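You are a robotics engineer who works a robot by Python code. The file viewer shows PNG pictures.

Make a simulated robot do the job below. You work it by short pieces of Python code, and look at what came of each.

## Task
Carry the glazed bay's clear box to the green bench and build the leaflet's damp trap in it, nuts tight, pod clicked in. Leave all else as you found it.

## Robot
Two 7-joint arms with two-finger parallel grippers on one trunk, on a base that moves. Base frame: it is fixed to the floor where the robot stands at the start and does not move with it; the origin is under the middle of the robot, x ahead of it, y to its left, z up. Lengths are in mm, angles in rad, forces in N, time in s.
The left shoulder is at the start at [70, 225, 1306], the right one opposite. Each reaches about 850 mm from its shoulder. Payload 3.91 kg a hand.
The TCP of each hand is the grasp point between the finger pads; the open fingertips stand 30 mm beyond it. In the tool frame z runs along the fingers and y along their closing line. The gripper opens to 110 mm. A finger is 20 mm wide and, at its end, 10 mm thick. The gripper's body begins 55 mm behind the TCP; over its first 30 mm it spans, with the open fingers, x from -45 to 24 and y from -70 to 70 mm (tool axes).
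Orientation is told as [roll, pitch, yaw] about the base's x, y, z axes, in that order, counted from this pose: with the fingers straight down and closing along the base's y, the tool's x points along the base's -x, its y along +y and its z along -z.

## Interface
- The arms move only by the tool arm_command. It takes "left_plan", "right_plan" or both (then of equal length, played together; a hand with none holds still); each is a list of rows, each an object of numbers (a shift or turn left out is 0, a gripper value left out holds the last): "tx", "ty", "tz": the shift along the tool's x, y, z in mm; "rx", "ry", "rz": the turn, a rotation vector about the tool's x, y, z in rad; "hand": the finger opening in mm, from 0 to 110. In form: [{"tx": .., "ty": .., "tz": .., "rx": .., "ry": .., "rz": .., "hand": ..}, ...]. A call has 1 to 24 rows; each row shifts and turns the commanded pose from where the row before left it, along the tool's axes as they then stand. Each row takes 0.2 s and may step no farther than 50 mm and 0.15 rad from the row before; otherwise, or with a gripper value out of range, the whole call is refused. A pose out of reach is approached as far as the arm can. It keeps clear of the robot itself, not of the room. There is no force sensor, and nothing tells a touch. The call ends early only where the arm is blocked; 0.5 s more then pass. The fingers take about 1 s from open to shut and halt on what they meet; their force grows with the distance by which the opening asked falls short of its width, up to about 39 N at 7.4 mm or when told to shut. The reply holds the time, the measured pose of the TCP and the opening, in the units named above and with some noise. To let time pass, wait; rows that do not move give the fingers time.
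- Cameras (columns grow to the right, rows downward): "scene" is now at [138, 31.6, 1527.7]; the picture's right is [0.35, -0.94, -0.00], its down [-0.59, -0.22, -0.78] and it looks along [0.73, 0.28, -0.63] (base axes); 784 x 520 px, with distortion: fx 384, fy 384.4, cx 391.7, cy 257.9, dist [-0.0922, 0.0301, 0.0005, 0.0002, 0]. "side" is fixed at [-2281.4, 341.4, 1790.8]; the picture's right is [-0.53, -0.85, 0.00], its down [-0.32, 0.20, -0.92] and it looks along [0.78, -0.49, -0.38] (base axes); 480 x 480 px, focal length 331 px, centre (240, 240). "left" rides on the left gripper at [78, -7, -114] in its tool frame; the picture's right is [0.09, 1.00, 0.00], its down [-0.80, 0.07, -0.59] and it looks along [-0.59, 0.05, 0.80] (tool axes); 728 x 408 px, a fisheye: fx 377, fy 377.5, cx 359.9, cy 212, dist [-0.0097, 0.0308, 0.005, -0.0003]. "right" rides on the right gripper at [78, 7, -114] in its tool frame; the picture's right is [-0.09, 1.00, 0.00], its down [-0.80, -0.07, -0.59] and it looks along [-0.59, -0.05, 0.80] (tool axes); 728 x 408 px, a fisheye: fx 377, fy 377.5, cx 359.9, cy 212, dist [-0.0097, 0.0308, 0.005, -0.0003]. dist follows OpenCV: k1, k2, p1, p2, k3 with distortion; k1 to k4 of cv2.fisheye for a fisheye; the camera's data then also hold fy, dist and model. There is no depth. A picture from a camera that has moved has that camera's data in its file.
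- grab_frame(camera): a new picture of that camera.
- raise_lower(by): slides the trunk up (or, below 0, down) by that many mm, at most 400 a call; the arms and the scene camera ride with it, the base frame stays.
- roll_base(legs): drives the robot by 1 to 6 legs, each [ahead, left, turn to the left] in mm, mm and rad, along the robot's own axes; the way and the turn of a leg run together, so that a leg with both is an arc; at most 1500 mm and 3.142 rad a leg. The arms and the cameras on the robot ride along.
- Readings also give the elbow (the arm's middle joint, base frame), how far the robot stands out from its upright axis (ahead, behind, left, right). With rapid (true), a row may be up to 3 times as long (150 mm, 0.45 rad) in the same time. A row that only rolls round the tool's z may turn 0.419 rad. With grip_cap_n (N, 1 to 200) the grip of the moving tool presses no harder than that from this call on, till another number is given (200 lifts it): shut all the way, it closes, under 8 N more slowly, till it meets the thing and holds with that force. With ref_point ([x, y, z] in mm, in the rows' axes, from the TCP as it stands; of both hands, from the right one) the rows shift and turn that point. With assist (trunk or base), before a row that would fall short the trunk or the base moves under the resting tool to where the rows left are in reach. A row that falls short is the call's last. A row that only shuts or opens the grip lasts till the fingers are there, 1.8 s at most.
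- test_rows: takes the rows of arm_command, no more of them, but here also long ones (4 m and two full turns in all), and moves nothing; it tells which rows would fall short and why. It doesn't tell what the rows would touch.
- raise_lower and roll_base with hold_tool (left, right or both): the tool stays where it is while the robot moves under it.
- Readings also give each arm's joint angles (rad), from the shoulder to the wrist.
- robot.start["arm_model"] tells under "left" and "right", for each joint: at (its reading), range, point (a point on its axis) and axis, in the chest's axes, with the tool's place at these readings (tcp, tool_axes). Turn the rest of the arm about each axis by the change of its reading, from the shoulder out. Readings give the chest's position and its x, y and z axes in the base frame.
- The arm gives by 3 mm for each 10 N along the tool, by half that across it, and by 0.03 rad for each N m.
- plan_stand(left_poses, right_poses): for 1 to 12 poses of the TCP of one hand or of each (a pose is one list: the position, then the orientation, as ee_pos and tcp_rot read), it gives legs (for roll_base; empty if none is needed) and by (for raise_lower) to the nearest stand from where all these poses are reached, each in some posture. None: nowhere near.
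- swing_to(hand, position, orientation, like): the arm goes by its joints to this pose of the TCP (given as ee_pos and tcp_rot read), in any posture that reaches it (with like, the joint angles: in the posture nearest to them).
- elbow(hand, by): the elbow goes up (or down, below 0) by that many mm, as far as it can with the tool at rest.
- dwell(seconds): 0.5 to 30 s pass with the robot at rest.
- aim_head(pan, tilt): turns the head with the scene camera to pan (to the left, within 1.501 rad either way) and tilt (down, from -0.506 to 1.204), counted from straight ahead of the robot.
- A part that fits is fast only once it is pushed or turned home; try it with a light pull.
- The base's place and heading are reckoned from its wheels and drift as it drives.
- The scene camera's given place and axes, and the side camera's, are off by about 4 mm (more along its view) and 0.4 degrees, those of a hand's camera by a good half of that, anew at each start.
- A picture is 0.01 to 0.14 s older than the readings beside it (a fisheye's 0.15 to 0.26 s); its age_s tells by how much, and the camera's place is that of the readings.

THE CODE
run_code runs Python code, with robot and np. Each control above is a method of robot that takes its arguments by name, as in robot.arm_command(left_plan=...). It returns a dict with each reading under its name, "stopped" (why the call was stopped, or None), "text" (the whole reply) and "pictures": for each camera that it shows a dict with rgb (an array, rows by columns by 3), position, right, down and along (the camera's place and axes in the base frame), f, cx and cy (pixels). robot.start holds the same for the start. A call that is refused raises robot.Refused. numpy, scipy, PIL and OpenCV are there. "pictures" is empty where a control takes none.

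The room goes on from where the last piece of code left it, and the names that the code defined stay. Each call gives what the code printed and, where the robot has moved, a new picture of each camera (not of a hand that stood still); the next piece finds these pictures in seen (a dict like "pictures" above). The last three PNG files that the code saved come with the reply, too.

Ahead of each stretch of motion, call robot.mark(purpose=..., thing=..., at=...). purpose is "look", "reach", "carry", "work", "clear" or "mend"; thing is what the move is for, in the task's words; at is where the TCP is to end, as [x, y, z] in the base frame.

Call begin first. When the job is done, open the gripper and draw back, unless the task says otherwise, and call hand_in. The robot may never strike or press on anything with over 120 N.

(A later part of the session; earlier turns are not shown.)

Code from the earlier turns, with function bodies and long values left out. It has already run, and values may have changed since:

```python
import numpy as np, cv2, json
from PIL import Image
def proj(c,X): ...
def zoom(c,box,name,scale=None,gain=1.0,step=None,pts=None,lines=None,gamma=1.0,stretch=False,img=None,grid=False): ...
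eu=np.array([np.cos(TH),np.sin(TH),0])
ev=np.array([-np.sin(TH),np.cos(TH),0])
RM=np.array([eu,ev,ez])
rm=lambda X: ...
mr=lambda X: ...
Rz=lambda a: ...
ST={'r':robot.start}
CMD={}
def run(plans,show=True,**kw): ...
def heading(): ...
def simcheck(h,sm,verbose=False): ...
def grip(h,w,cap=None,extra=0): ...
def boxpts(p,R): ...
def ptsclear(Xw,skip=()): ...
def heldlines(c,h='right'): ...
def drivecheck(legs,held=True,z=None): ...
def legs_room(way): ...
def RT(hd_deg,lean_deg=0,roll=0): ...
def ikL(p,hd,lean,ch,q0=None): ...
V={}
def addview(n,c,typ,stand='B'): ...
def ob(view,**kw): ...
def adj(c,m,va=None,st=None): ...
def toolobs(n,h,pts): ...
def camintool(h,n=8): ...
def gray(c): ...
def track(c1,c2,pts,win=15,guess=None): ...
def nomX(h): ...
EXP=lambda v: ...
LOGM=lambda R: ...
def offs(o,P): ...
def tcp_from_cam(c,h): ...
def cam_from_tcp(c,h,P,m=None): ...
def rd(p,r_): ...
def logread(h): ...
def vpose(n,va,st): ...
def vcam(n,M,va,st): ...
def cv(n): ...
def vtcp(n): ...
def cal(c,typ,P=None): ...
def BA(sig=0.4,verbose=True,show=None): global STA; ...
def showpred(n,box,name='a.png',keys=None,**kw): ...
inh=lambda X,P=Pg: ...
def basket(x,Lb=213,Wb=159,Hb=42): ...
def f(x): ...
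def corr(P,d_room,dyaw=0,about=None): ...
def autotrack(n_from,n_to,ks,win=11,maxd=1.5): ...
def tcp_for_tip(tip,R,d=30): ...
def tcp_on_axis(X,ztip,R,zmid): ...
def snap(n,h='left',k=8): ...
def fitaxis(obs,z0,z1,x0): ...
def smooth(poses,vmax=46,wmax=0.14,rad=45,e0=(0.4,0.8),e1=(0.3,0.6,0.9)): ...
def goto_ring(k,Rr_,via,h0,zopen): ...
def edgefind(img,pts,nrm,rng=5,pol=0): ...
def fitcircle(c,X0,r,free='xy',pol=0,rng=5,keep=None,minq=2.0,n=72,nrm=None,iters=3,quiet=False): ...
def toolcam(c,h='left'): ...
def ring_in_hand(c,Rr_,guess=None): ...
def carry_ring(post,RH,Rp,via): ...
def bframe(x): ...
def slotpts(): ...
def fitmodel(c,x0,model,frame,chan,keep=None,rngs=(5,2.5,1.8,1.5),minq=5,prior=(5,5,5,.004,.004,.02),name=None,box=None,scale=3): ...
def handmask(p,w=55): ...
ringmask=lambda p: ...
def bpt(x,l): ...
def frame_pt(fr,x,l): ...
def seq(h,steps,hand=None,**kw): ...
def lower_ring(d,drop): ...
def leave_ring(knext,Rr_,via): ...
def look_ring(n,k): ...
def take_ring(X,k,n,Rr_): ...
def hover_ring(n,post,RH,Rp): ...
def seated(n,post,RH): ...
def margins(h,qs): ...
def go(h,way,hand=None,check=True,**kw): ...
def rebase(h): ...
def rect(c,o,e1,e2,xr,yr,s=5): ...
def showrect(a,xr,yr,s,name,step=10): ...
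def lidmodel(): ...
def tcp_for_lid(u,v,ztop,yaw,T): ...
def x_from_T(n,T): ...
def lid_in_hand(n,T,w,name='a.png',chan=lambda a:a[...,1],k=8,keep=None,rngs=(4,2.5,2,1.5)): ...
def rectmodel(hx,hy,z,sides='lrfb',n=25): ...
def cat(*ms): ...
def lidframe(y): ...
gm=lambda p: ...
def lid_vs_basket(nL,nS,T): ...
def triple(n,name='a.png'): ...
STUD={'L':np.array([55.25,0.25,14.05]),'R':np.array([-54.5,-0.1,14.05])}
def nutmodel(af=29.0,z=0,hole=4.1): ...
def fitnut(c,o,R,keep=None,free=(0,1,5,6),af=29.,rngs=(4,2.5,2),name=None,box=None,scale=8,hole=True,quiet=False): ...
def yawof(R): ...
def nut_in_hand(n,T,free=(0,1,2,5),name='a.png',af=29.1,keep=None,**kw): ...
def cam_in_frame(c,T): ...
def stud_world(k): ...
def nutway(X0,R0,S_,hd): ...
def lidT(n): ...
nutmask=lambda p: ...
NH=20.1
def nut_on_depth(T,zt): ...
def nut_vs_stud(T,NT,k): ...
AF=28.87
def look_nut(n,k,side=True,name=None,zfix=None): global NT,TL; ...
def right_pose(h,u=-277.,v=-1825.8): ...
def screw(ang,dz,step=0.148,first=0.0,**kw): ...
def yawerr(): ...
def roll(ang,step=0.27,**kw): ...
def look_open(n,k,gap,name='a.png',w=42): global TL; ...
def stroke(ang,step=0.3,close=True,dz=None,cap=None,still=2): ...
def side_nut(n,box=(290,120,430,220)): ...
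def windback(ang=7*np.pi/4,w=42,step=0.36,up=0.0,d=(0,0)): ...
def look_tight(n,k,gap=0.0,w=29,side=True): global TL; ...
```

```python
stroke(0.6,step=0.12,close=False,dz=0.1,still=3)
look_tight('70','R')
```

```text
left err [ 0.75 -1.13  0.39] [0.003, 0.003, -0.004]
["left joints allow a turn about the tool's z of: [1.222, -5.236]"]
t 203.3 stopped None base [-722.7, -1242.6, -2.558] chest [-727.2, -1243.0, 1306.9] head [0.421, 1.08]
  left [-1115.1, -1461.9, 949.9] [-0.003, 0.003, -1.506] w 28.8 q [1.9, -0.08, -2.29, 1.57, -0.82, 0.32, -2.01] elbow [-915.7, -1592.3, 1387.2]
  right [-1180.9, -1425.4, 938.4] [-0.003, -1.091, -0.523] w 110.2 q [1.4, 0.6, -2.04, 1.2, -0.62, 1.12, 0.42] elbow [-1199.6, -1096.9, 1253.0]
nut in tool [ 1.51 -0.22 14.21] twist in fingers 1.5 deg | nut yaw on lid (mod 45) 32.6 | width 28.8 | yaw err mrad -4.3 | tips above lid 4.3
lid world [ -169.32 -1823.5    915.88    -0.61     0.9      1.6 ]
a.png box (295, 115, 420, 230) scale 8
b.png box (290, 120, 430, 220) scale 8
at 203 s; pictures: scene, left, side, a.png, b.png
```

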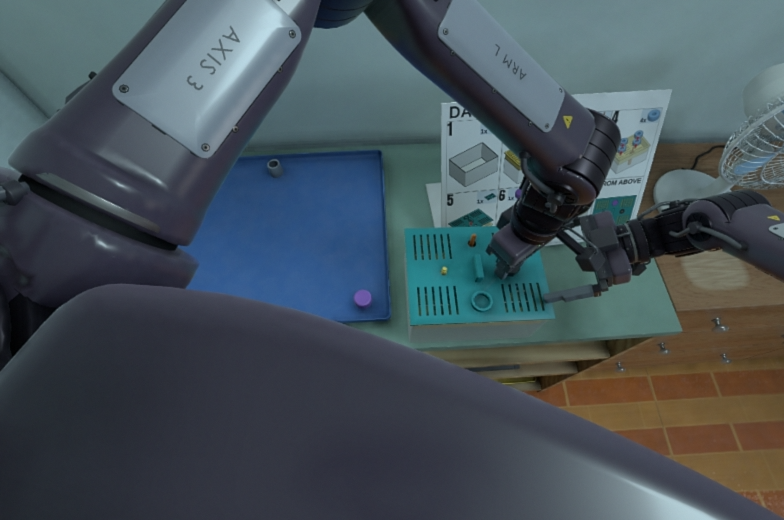

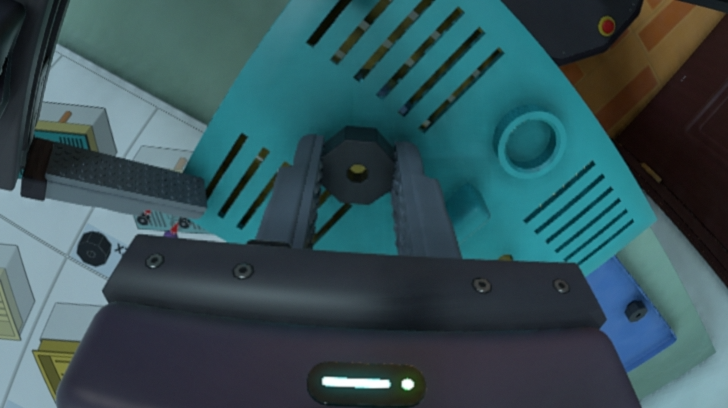

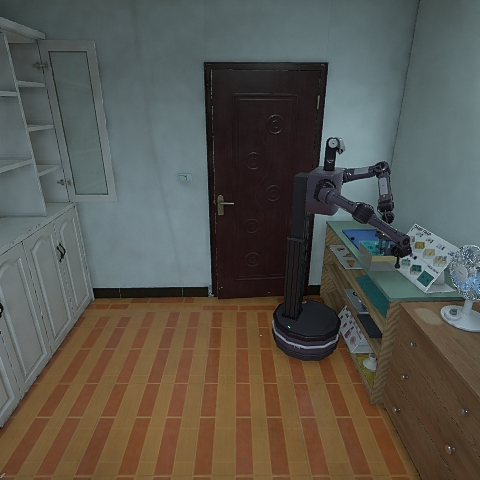

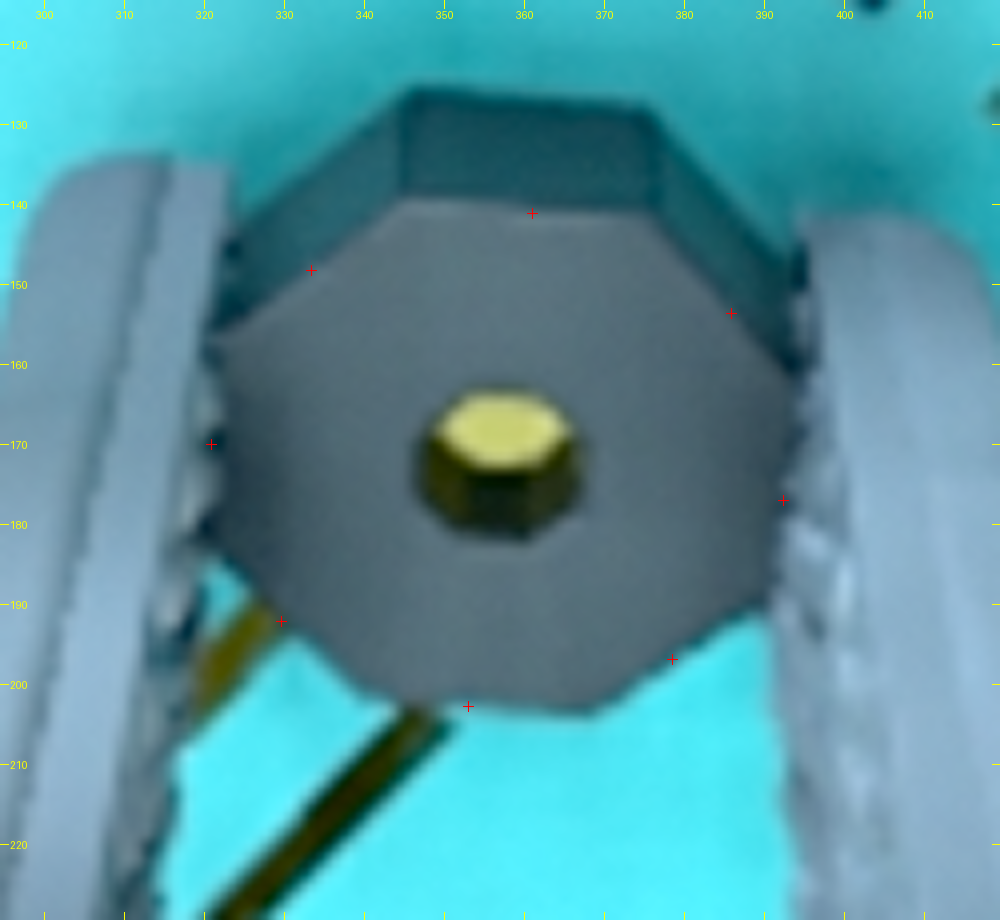

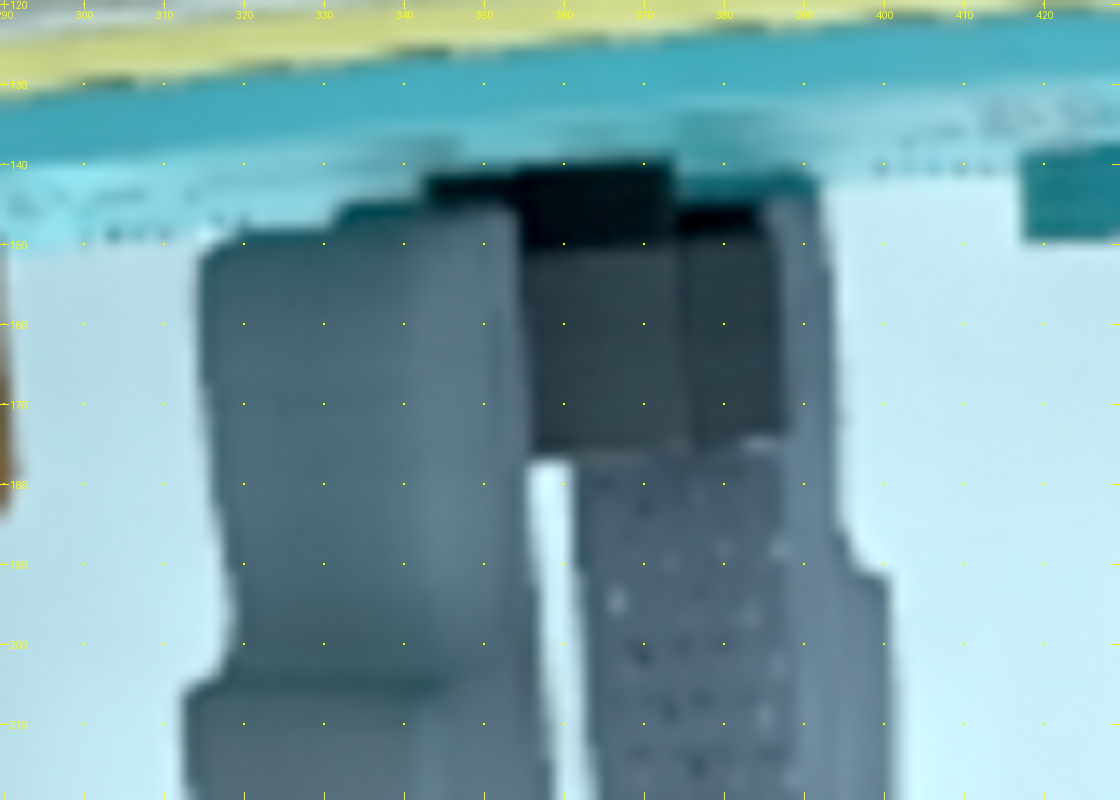

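```python
stroke(0.8,step=0.13,close=False,dz=0.1,still=3)
look_tight('71','R')
```

```text
left err [ 0.25 -0.63  0.29] [-0.0, 0.006, 0.005]
["left joints allow a turn about the tool's z of: [0.349, -6.109]"]
t 205.2 stopped None base [-722.7, -1242.6, -2.558] chest [-727.5, -1242.2, 1306.9] head [0.421, 1.08]
  left [-1115.6, -1461.4, 949.7] [-0.004, -0.004, -2.297] w 28.8 q [1.96, -0.14, -2.38, 1.58, -0.7, 0.37, -2.72] elbow [-921.1, -1572.8, 1405.9]
  right [-1180.5, -1424.9, 938.3] [-0.004, -1.091, -0.52] w 109.8 q [1.4, 0.6, -2.04, 1.19, -0.61, 1.12, 0.42] elbow [-1198.7, -1098.1, 1257.2]
nut in tool [ 1.52 -0.11 13.87] twist in fingers -0.9 deg | nut yaw on lid (mod 45) 35.3 | width 28.8 | yaw err mrad 4.7 | tips above lid 4.0
lid world [ -169.42 -1823.96   917.16     0.89    -0.28    -9.72]
a.png box (295, 115, 420, 230) scale 8
b.png box (290, 120, 430, 220) scale 8
at 205 s; pictures: scene, left, side, a.png, b.png
```

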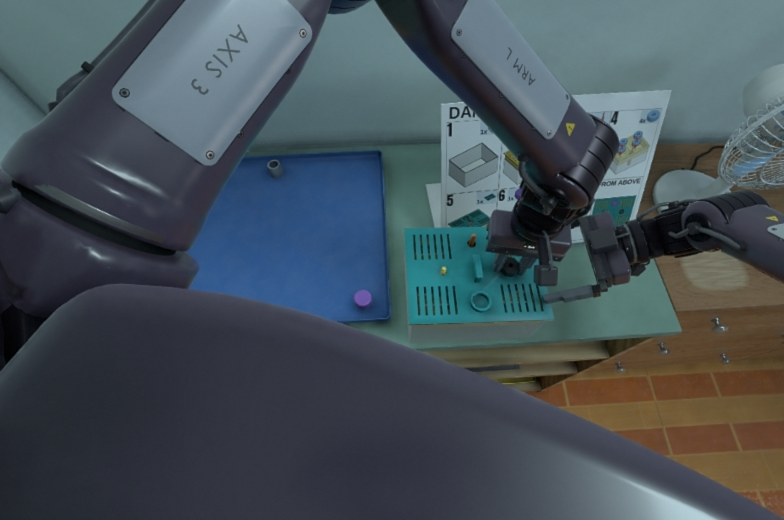

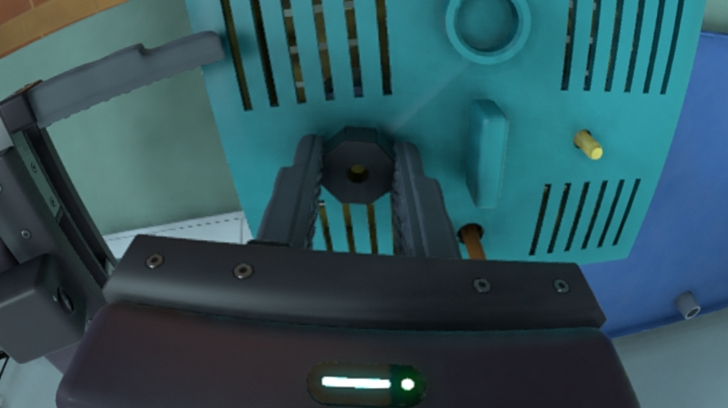

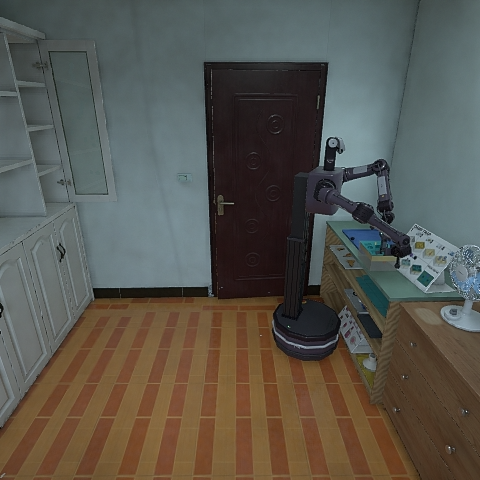

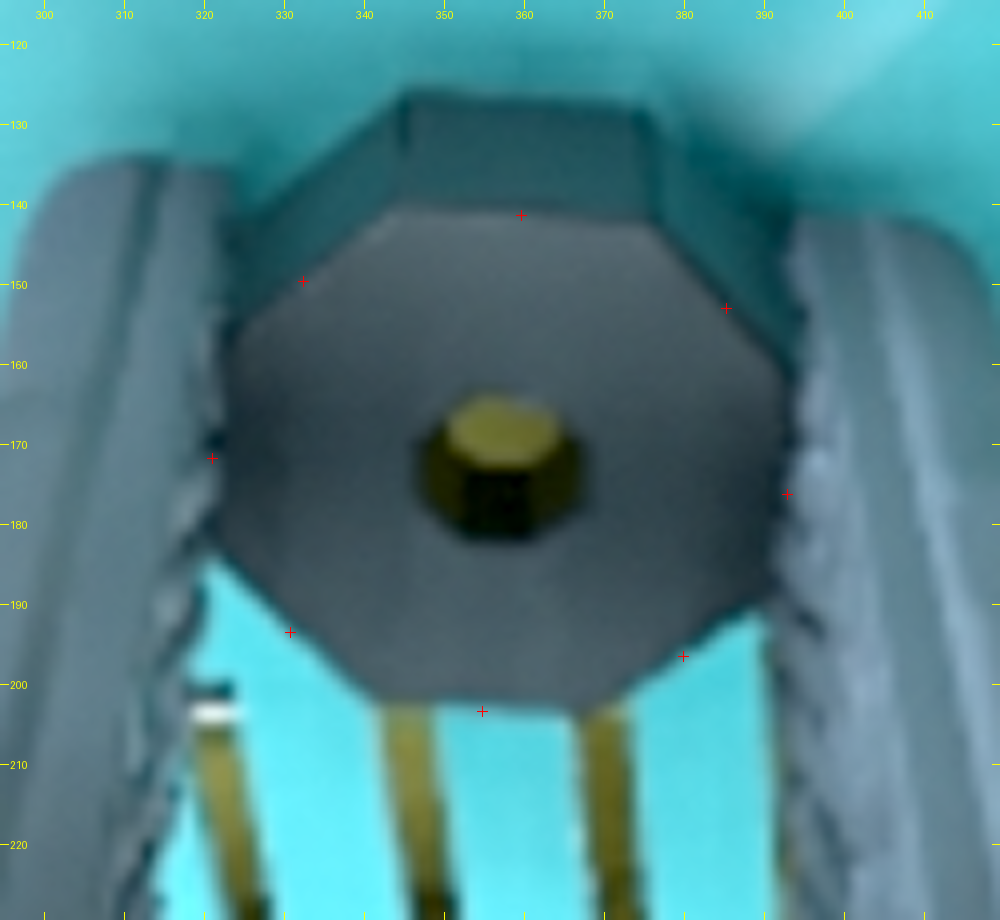

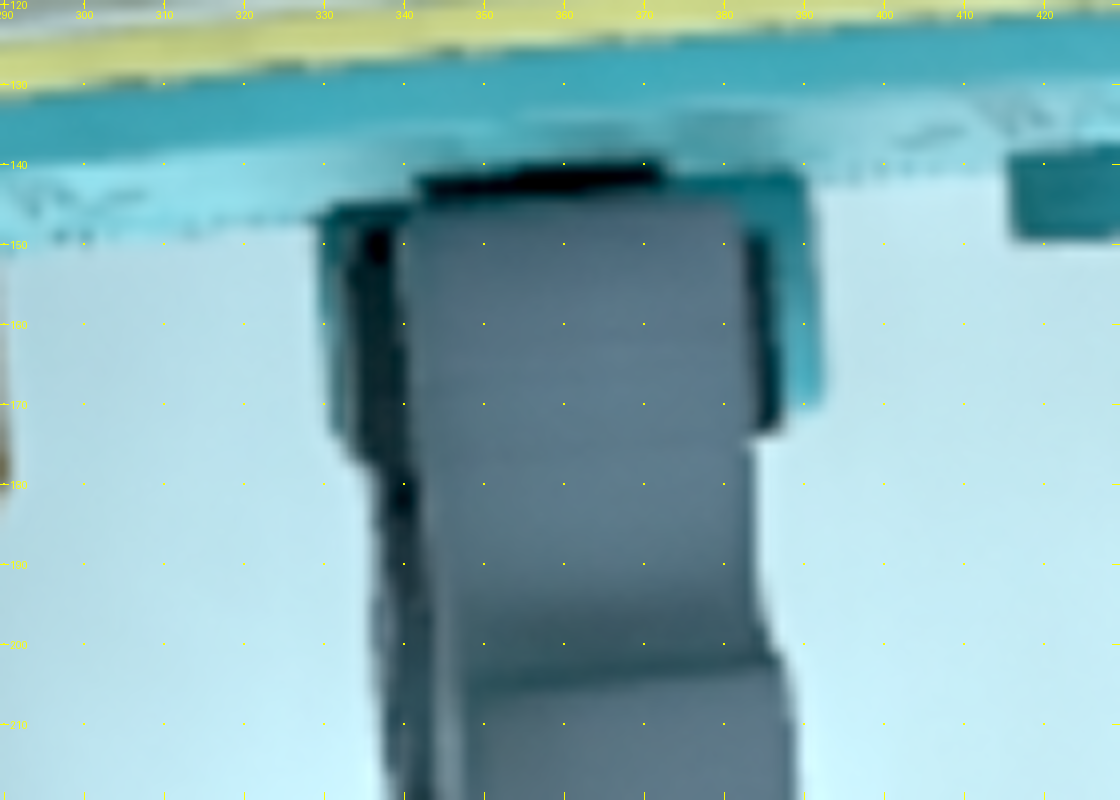

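```python
windback(3*np.pi/4,up=0.3)
stroke(0.45,step=0.1,dz=0.1,still=3)
look_tight('72','R')
```

```text
left err [ 1.15 -2.03  0.99] [0.001, 0.005, -0.002]
["left joints allow a turn about the tool's z of: [2.793, -3.84]"]
t 207.9 stopped None base [-722.7, -1242.6, -2.558] chest [-726.5, -1243.3, 1308.1] head [0.421, 1.08]
  left [-1114.7, -1462.8, 950.7] [0.001, 0.005, 0.053] w 41.7 q [1.64, 0.07, -1.97, 1.49, -1.18, 0.09, -0.67] elbow [-905.6, -1630.8, 1319.7]
  right [-1180.2, -1425.0, 938.3] [-0.004, -1.091, -0.52] w 109.8 q [1.4, 0.6, -2.04, 1.19, -0.61, 1.12, 0.42] elbow [-1199.8, -1104.7, 1256.0]
left err [-0.55 -2.83 -0.81] [0.0, 0.001, 0.006]
["left joints allow a turn about the tool's z of: [2.269, -4.189]"]
t 210.5 stopped None base [-722.7, -1242.6, -2.558] chest [-726.8, -1243.8, 1308.1] head [0.421, 1.08]
  left [-1116.4, -1463.6, 948.8] [0.0, 0.001, -0.389] w 28.5 q [1.69, 0.04, -2.03, 1.5, -1.12, 0.15, -1.08] elbow [-909.2, -1626.3, 1334.7]
  right [-1180.7, -1425.6, 938.3] [-0.005, -1.091, -0.52] w 110.2 q [1.4, 0.6, -2.04, 1.19, -0.61, 1.12, 0.42] elbow [-1199.8, -1104.7, 1256.0]
nut in tool [-0.64 -0.01 14.19] twist in fingers -0.4 deg | nut yaw on lid (mod 45) 14.4 | width 28.5 | yaw err mrad 6.5 | tips above lid 4.3
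lid world [ -169.12 -1831.73   915.94    -3.71     2.57  -104.18]
a.png box (295, 115, 420, 230) scale 8
b.png box (290, 120, 430, 220) scale 8
at 211 s; pictures: scene, left, side, a.png, b.png
```

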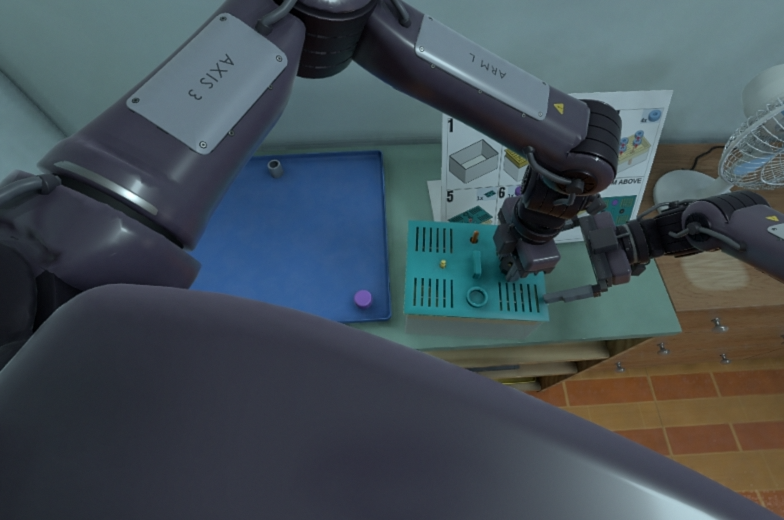

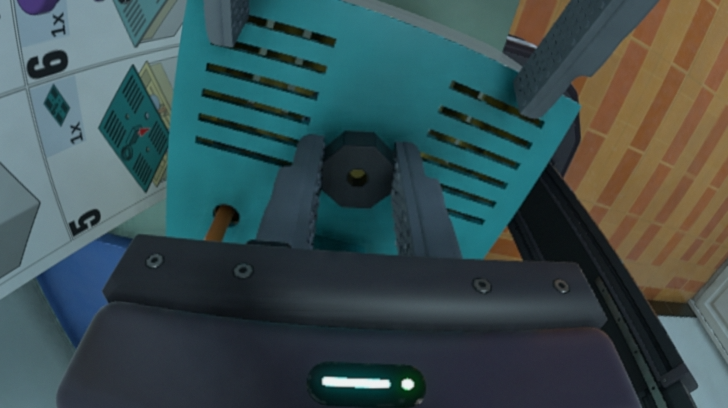

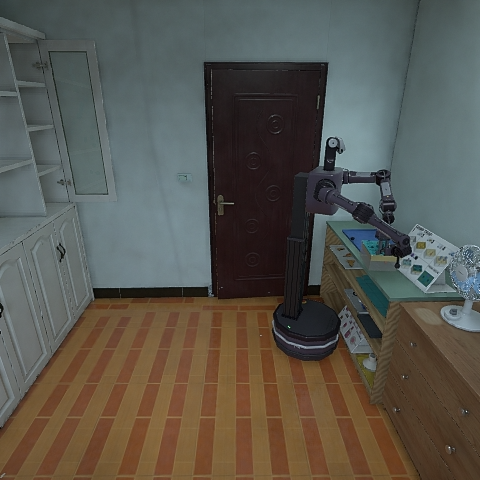

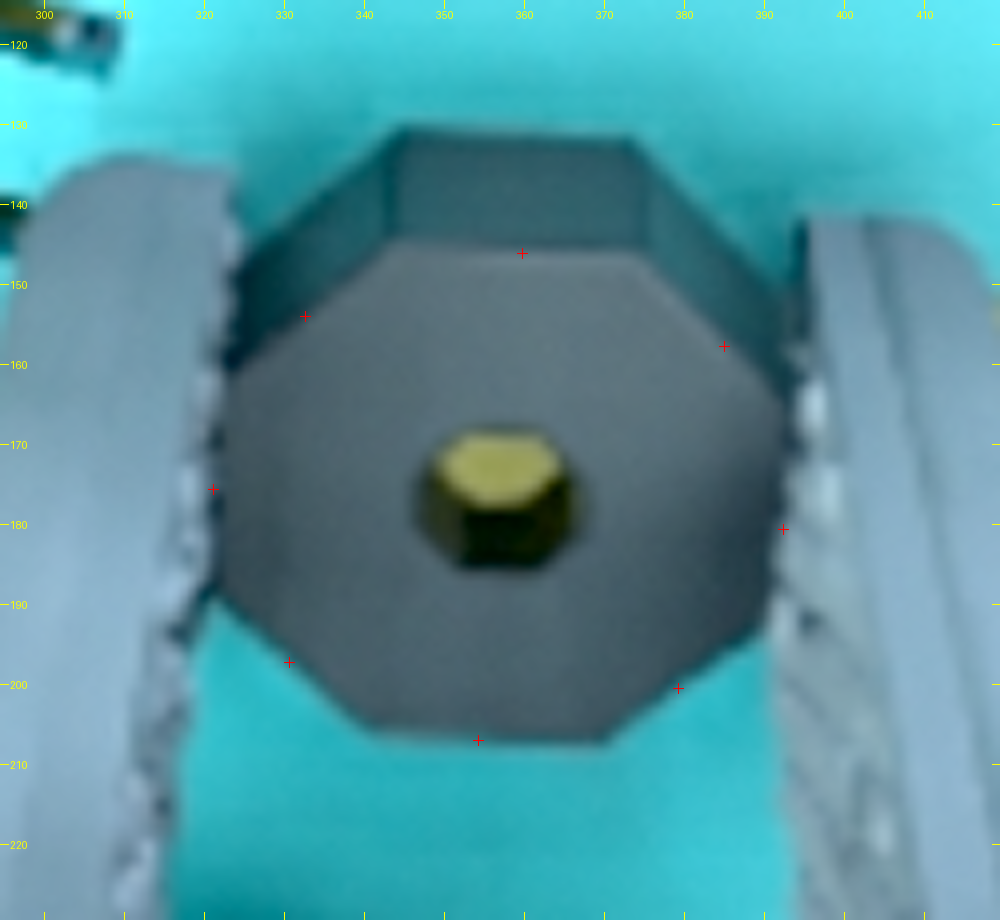

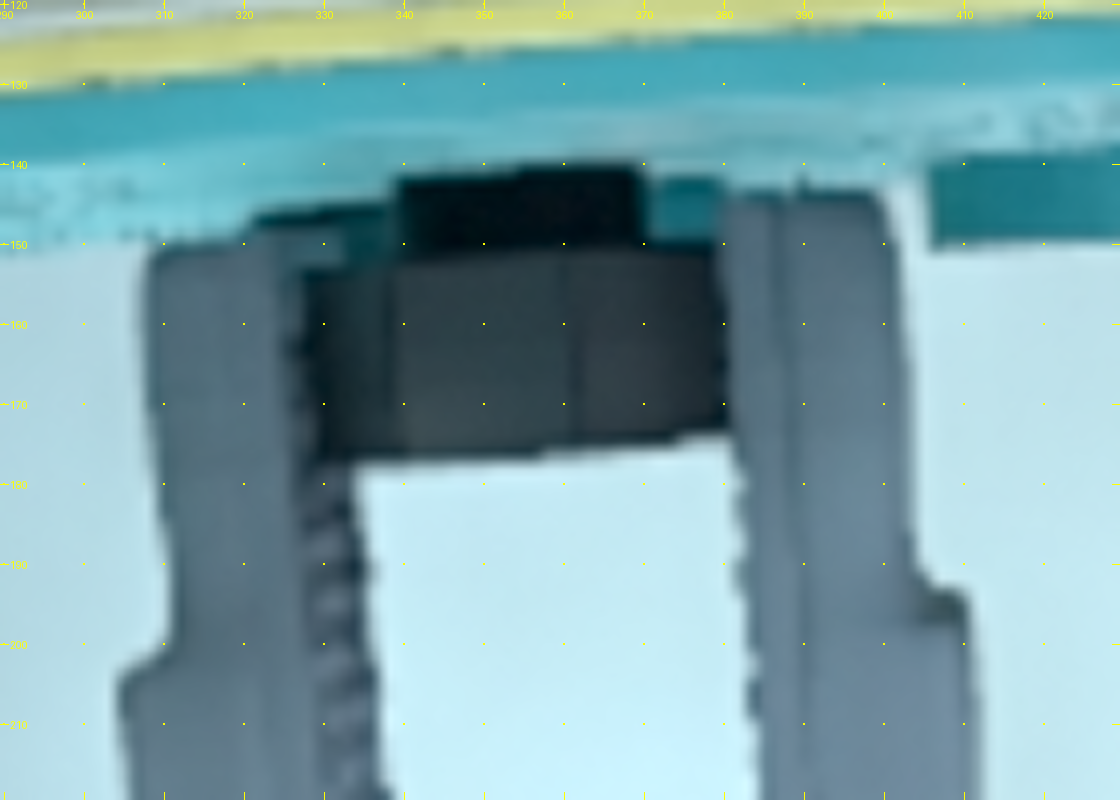

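```python
cs=snap('S72','scene',k=8)
def rectS(n,z=803.):
    return rect(cv(n),mr([0,0,z]),-eu,ev,(0,460),(-2080,-1700),2)
A=np.concatenate([rectS('S59'),rectS('S72')],1);Image.fromarray(np.clip(A*1.5,0,255).astype(np.uint8)).save('a.png')
for n in('R63','R66','R68','R69','R70','R71','R72'):
    g=V[n][0]['rgb'][...,1].astype(float);out=[]
    for (x0,x1,y0,y1) in[(346,352,136,146),(362,368,135,145),(354,360,170,190),(300,312,125,136)]:
        pr=g[y0:y1,x0:x1].mean(1);dg=np.abs(np.diff(pr));i=dg.argmax();s_=slice(max(i-2,0),i+3);out.append(round(y0+.5+(np.arange(len(dg))[s_]*dg[s_]).sum()/dg[s_].sum(),2))
    print(n,out)
zoom(V['L72'][0],(440,0,640,160),'b.png',stretch=True,scale=6)
zoom(V['R72'][0],(130,90,590,200),'c.png',stretch=True,scale=3)
```

```text
R63 [np.float64(143.41), np.float64(142.29), np.float64(185.5), np.float64(128.81)]
R66 [np.float64(142.93), np.float64(141.28), np.float64(179.28), np.float64(128.86)]
R68 [np.float64(140.96), np.float64(139.68), np.float64(178.01), np.float64(128.85)]
R69 [np.float64(140.88), np.float64(139.48), np.float64(177.8), np.float64(128.79)]
R70 [np.float64(140.55), np.float64(139.44), np.float64(177.35), np.float64(128.8)]
R71 [np.float64(141.08), np.float64(139.54), np.float64(177.36), np.float64(129.03)]
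R72 [np.float64(140.87), np.float64(139.53), np.float64(177.18), np.float64(128.9)]
b.png box (440, 0, 640, 160) scale 6
c.png box (130, 90, 590, 200) scale 3
at 211 s; pictures: a.png, b.png, c.png
```

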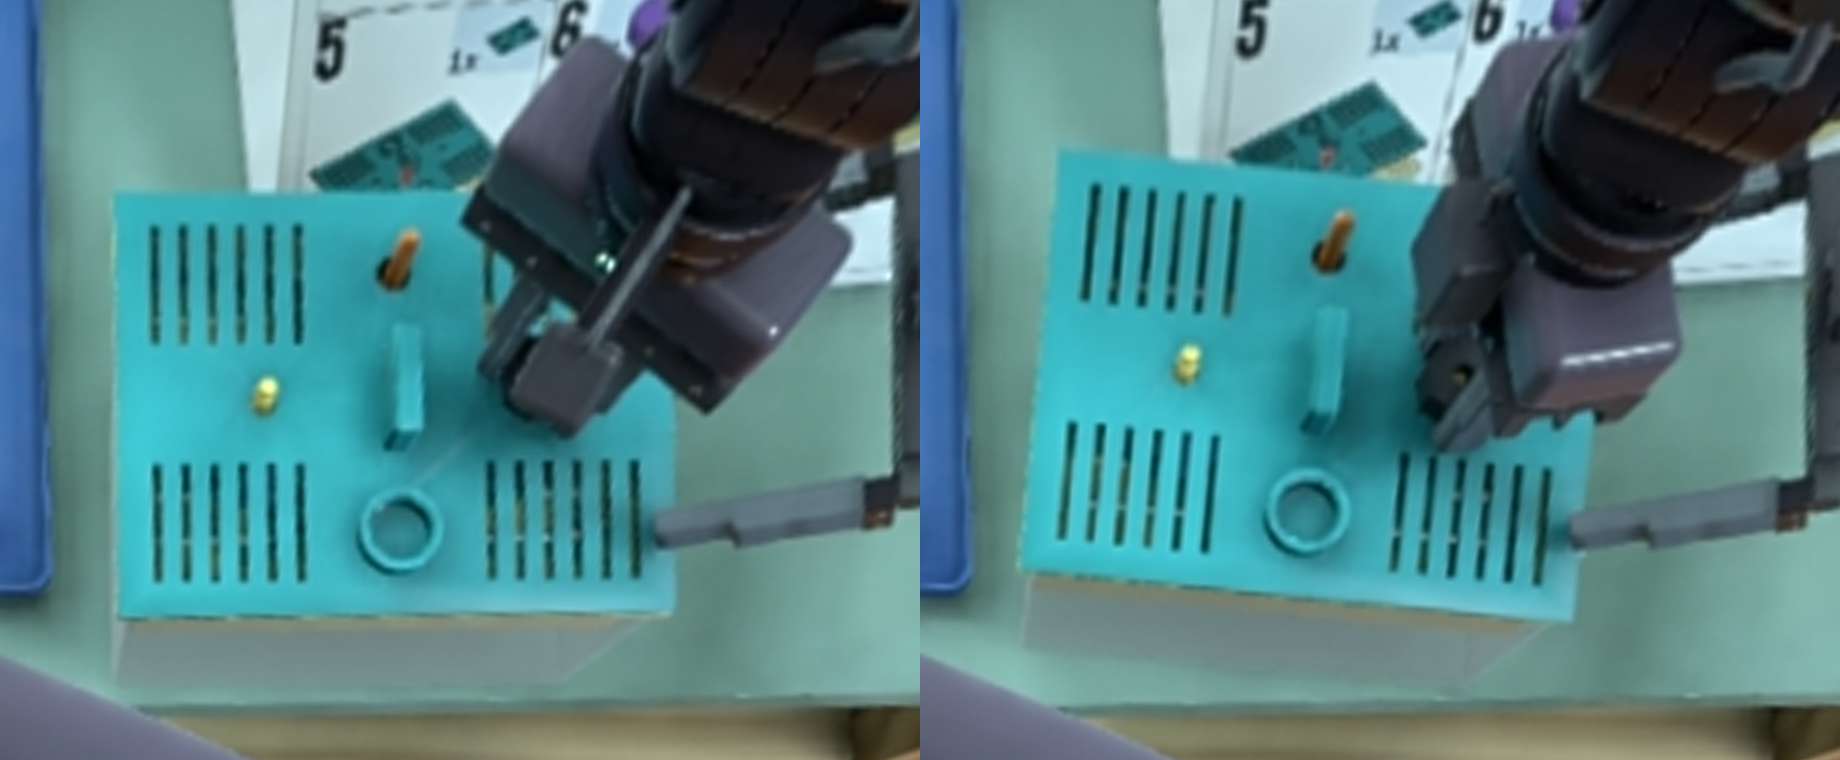

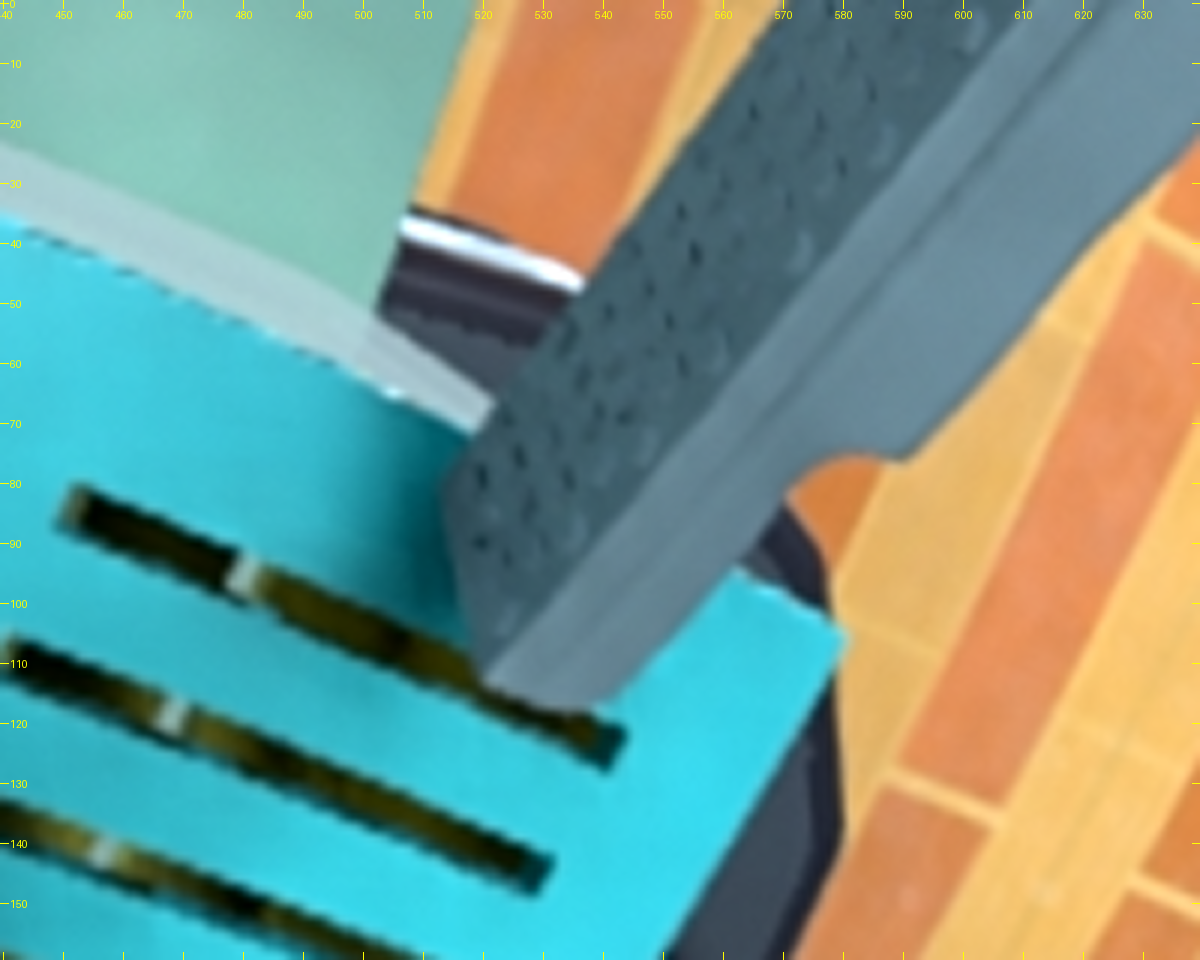

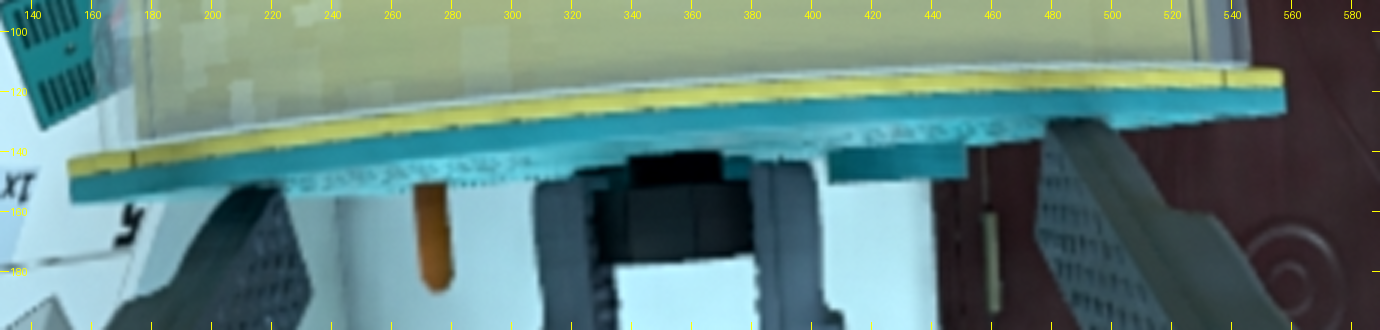

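```python
P1=corr(CMD['right'],[2.5,0,-4.5])
robot.mark(purpose="work",thing="teal lid (hold the box still)",at=P1[0].tolist())
seq('right',[(P1,3)])
LW=np.array([-169.1,-1831.2,916.,0,0,-0.104])
robot.mark(purpose="work",thing="black nut (tighten)",at=CMD['left'][0].tolist())
def nudge(ang,n,still=2):
    P0=CMD['left'];return run({'left':([{'rz':ang/n}]*n+[{'tx':0.0}]*still,[(P0[0],P0[1]@Rz(ang))])})
nudge(0.17,3)
look_tight('73','R')
```

```text
right err [-0.82 -2.67  6.89] [-0.008, -0.009, 0.007]
["right joints allow a turn about the tool's z of: [3.142, -4.189]"]
t 211.4 stopped None base [-722.7, -1242.6, -2.558] chest [-726.2, -1243.6, 1308.2] head [0.421, 1.08]
  left [-1116.4, -1463.6, 948.8] [0.001, -0.001, -0.392] w 28.5 q [1.69, 0.04, -2.03, 1.49, -1.12, 0.15, -1.09] elbow [-909.2, -1626.3, 1334.7]
  right [-1178.6, -1428.7, 939.5] [-0.006, -1.094, -0.518] w 110.2 q [1.39, 0.6, -2.03, 1.18, -0.61, 1.12, 0.42] elbow [-1197.0, -1101.5, 1253.7]
left err [-0.25 -2.63 -0.81] [0.001, -0.001, 0.015]
["left joints allow a turn about the tool's z of: [2.094, -4.363]"]
t 212.5 stopped None base [-722.7, -1242.6, -2.558] chest [-726.9, -1243.7, 1308.3] head [0.421, 1.08]
  left [-1116.1, -1463.4, 948.8] [0.001, 0.0, -0.55] w 28.5 q [1.72, 0.03, -2.08, 1.51, -1.08, 0.18, -1.22] elbow [-908.1, -1622.5, 1344.0]
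  right [-1178.8, -1428.8, 939.4] [-0.007, -1.098, -0.518] w 110.2 q [1.39, 0.6, -2.03, 1.19, -0.61, 1.12, 0.42] elbow [-1199.8, -1102.7, 1252.9]
nut in tool [-0.61 -0.06 14.3 ] twist in fingers -0.8 deg | nut yaw on lid (mod 45) 5.7 | width 28.5 | yaw err mrad 15.5 | tips above lid 4.4
lid world [ -168.63 -1832.     915.74    -1.85    -0.04  -105.35]
a.png box (295, 115, 420, 230) scale 8
b.png box (290, 120, 430, 220) scale 8
at 213 s; pictures: scene, left, side, a.png, b.png
```

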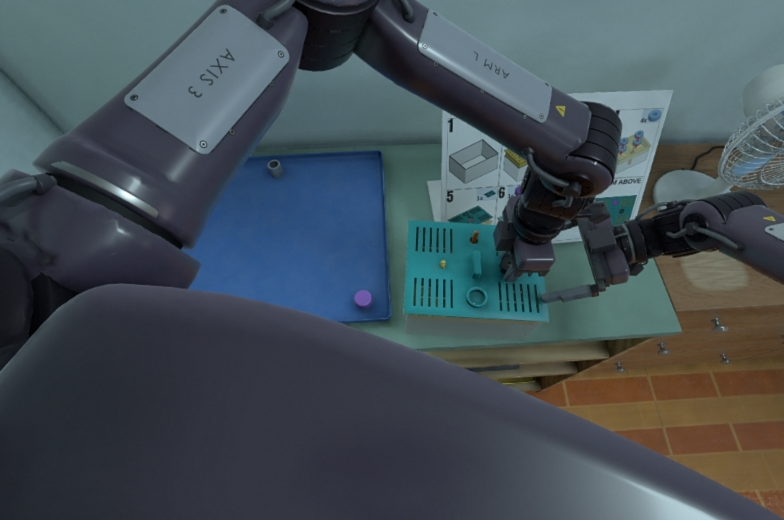

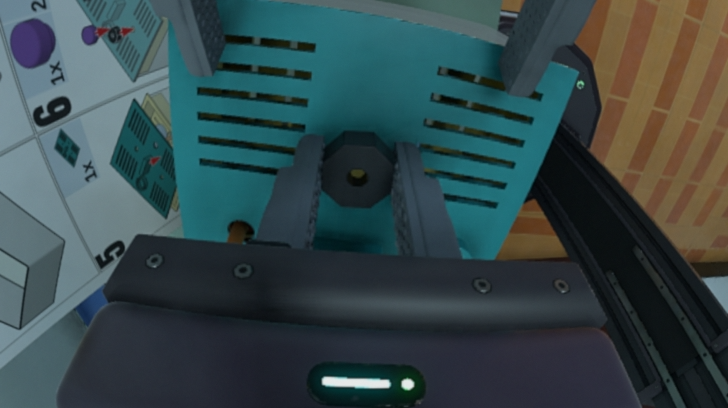

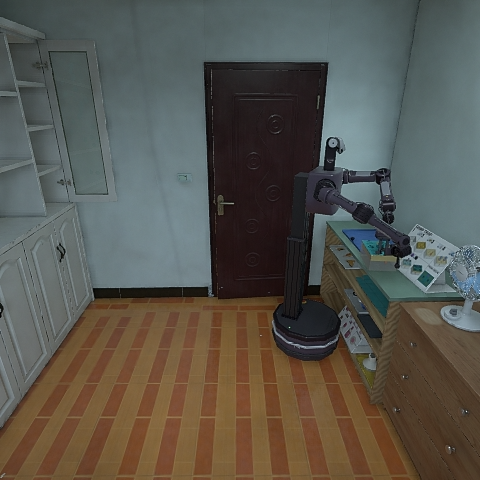

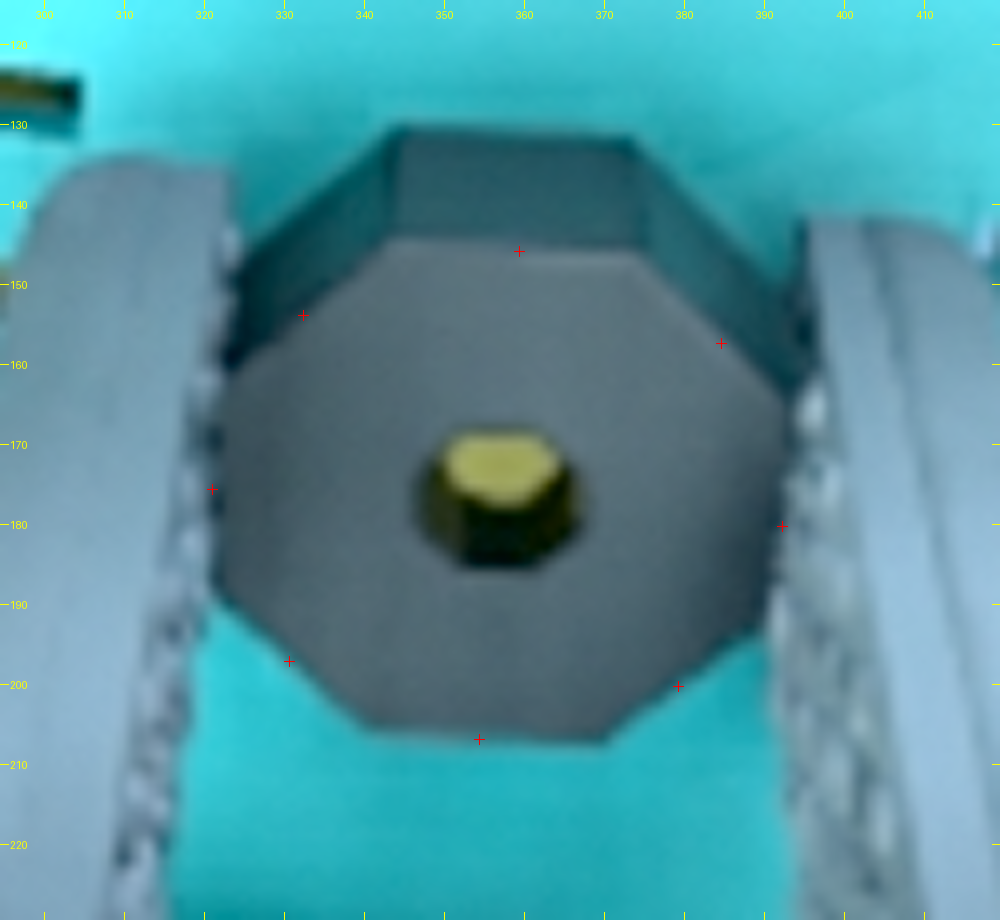

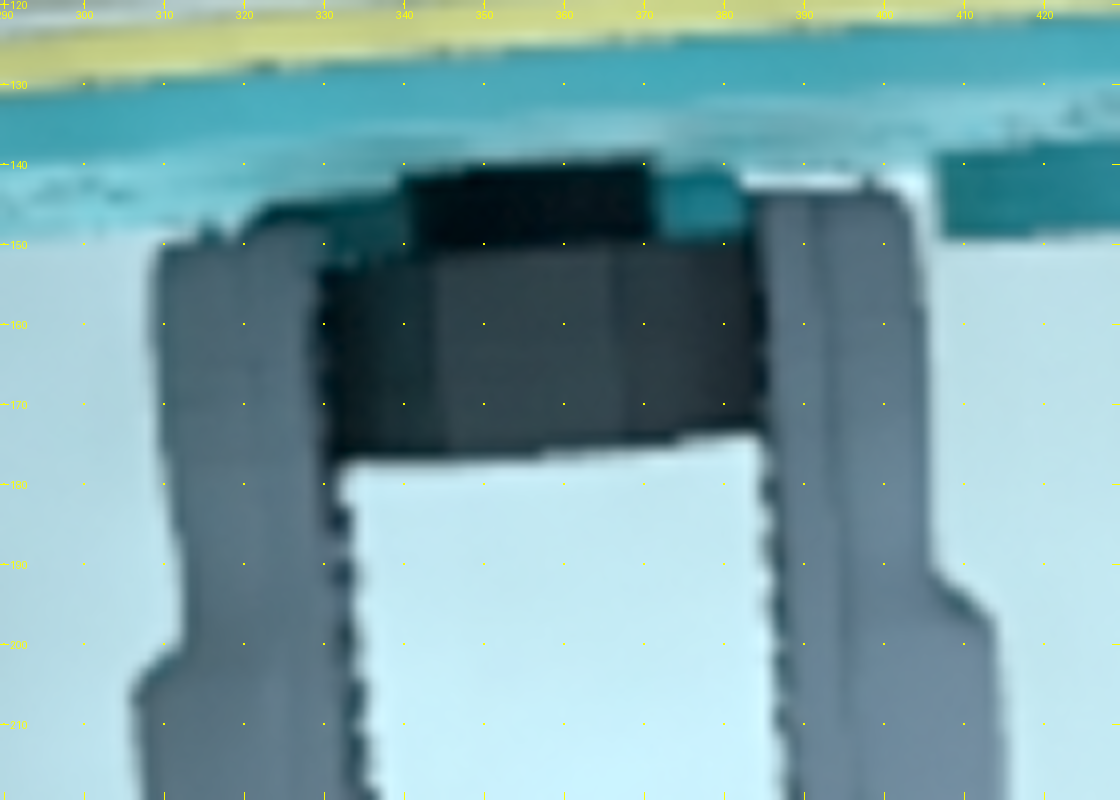

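```python
nudge(0.21,3)
look_tight('74','R')
```

```text
left err [ 0.85 -2.43  0.69] [-0.001, 0.001, 0.01]
["left joints allow a turn about the tool's z of: [1.92, -4.538]"]
t 213.6 stopped None base [-722.6, -1242.6, -2.558] chest [-726.4, -1243.6, 1308.3] head [0.421, 1.08]
  left [-1115.0, -1463.2, 950.3] [-0.002, 0.0, -0.765] w 29.8 q [1.75, 0.01, -2.11, 1.52, -1.04, 0.2, -1.41] elbow [-912.3, -1618.8, 1350.0]
  right [-1178.5, -1428.9, 939.4] [-0.004, -1.098, -0.518] w 110.2 q [1.39, 0.6, -2.03, 1.18, -0.61, 1.12, 0.42] elbow [-1199.8, -1102.7, 1252.9]
nut in tool [ 0.6  -0.01 14.36] twist in fingers -8.2 deg | nut yaw on lid (mod 45) 1.3 | width 29.8 | yaw err mrad 10.5 | tips above lid 4.5
lid world [ -168.64 -1831.86   915.77     0.59     6.84  -112.92]
a.png box (295, 115, 420, 230) scale 8
b.png box (290, 120, 430, 220) scale 8
at 214 s; pictures: scene, left, side, a.png, b.png
```

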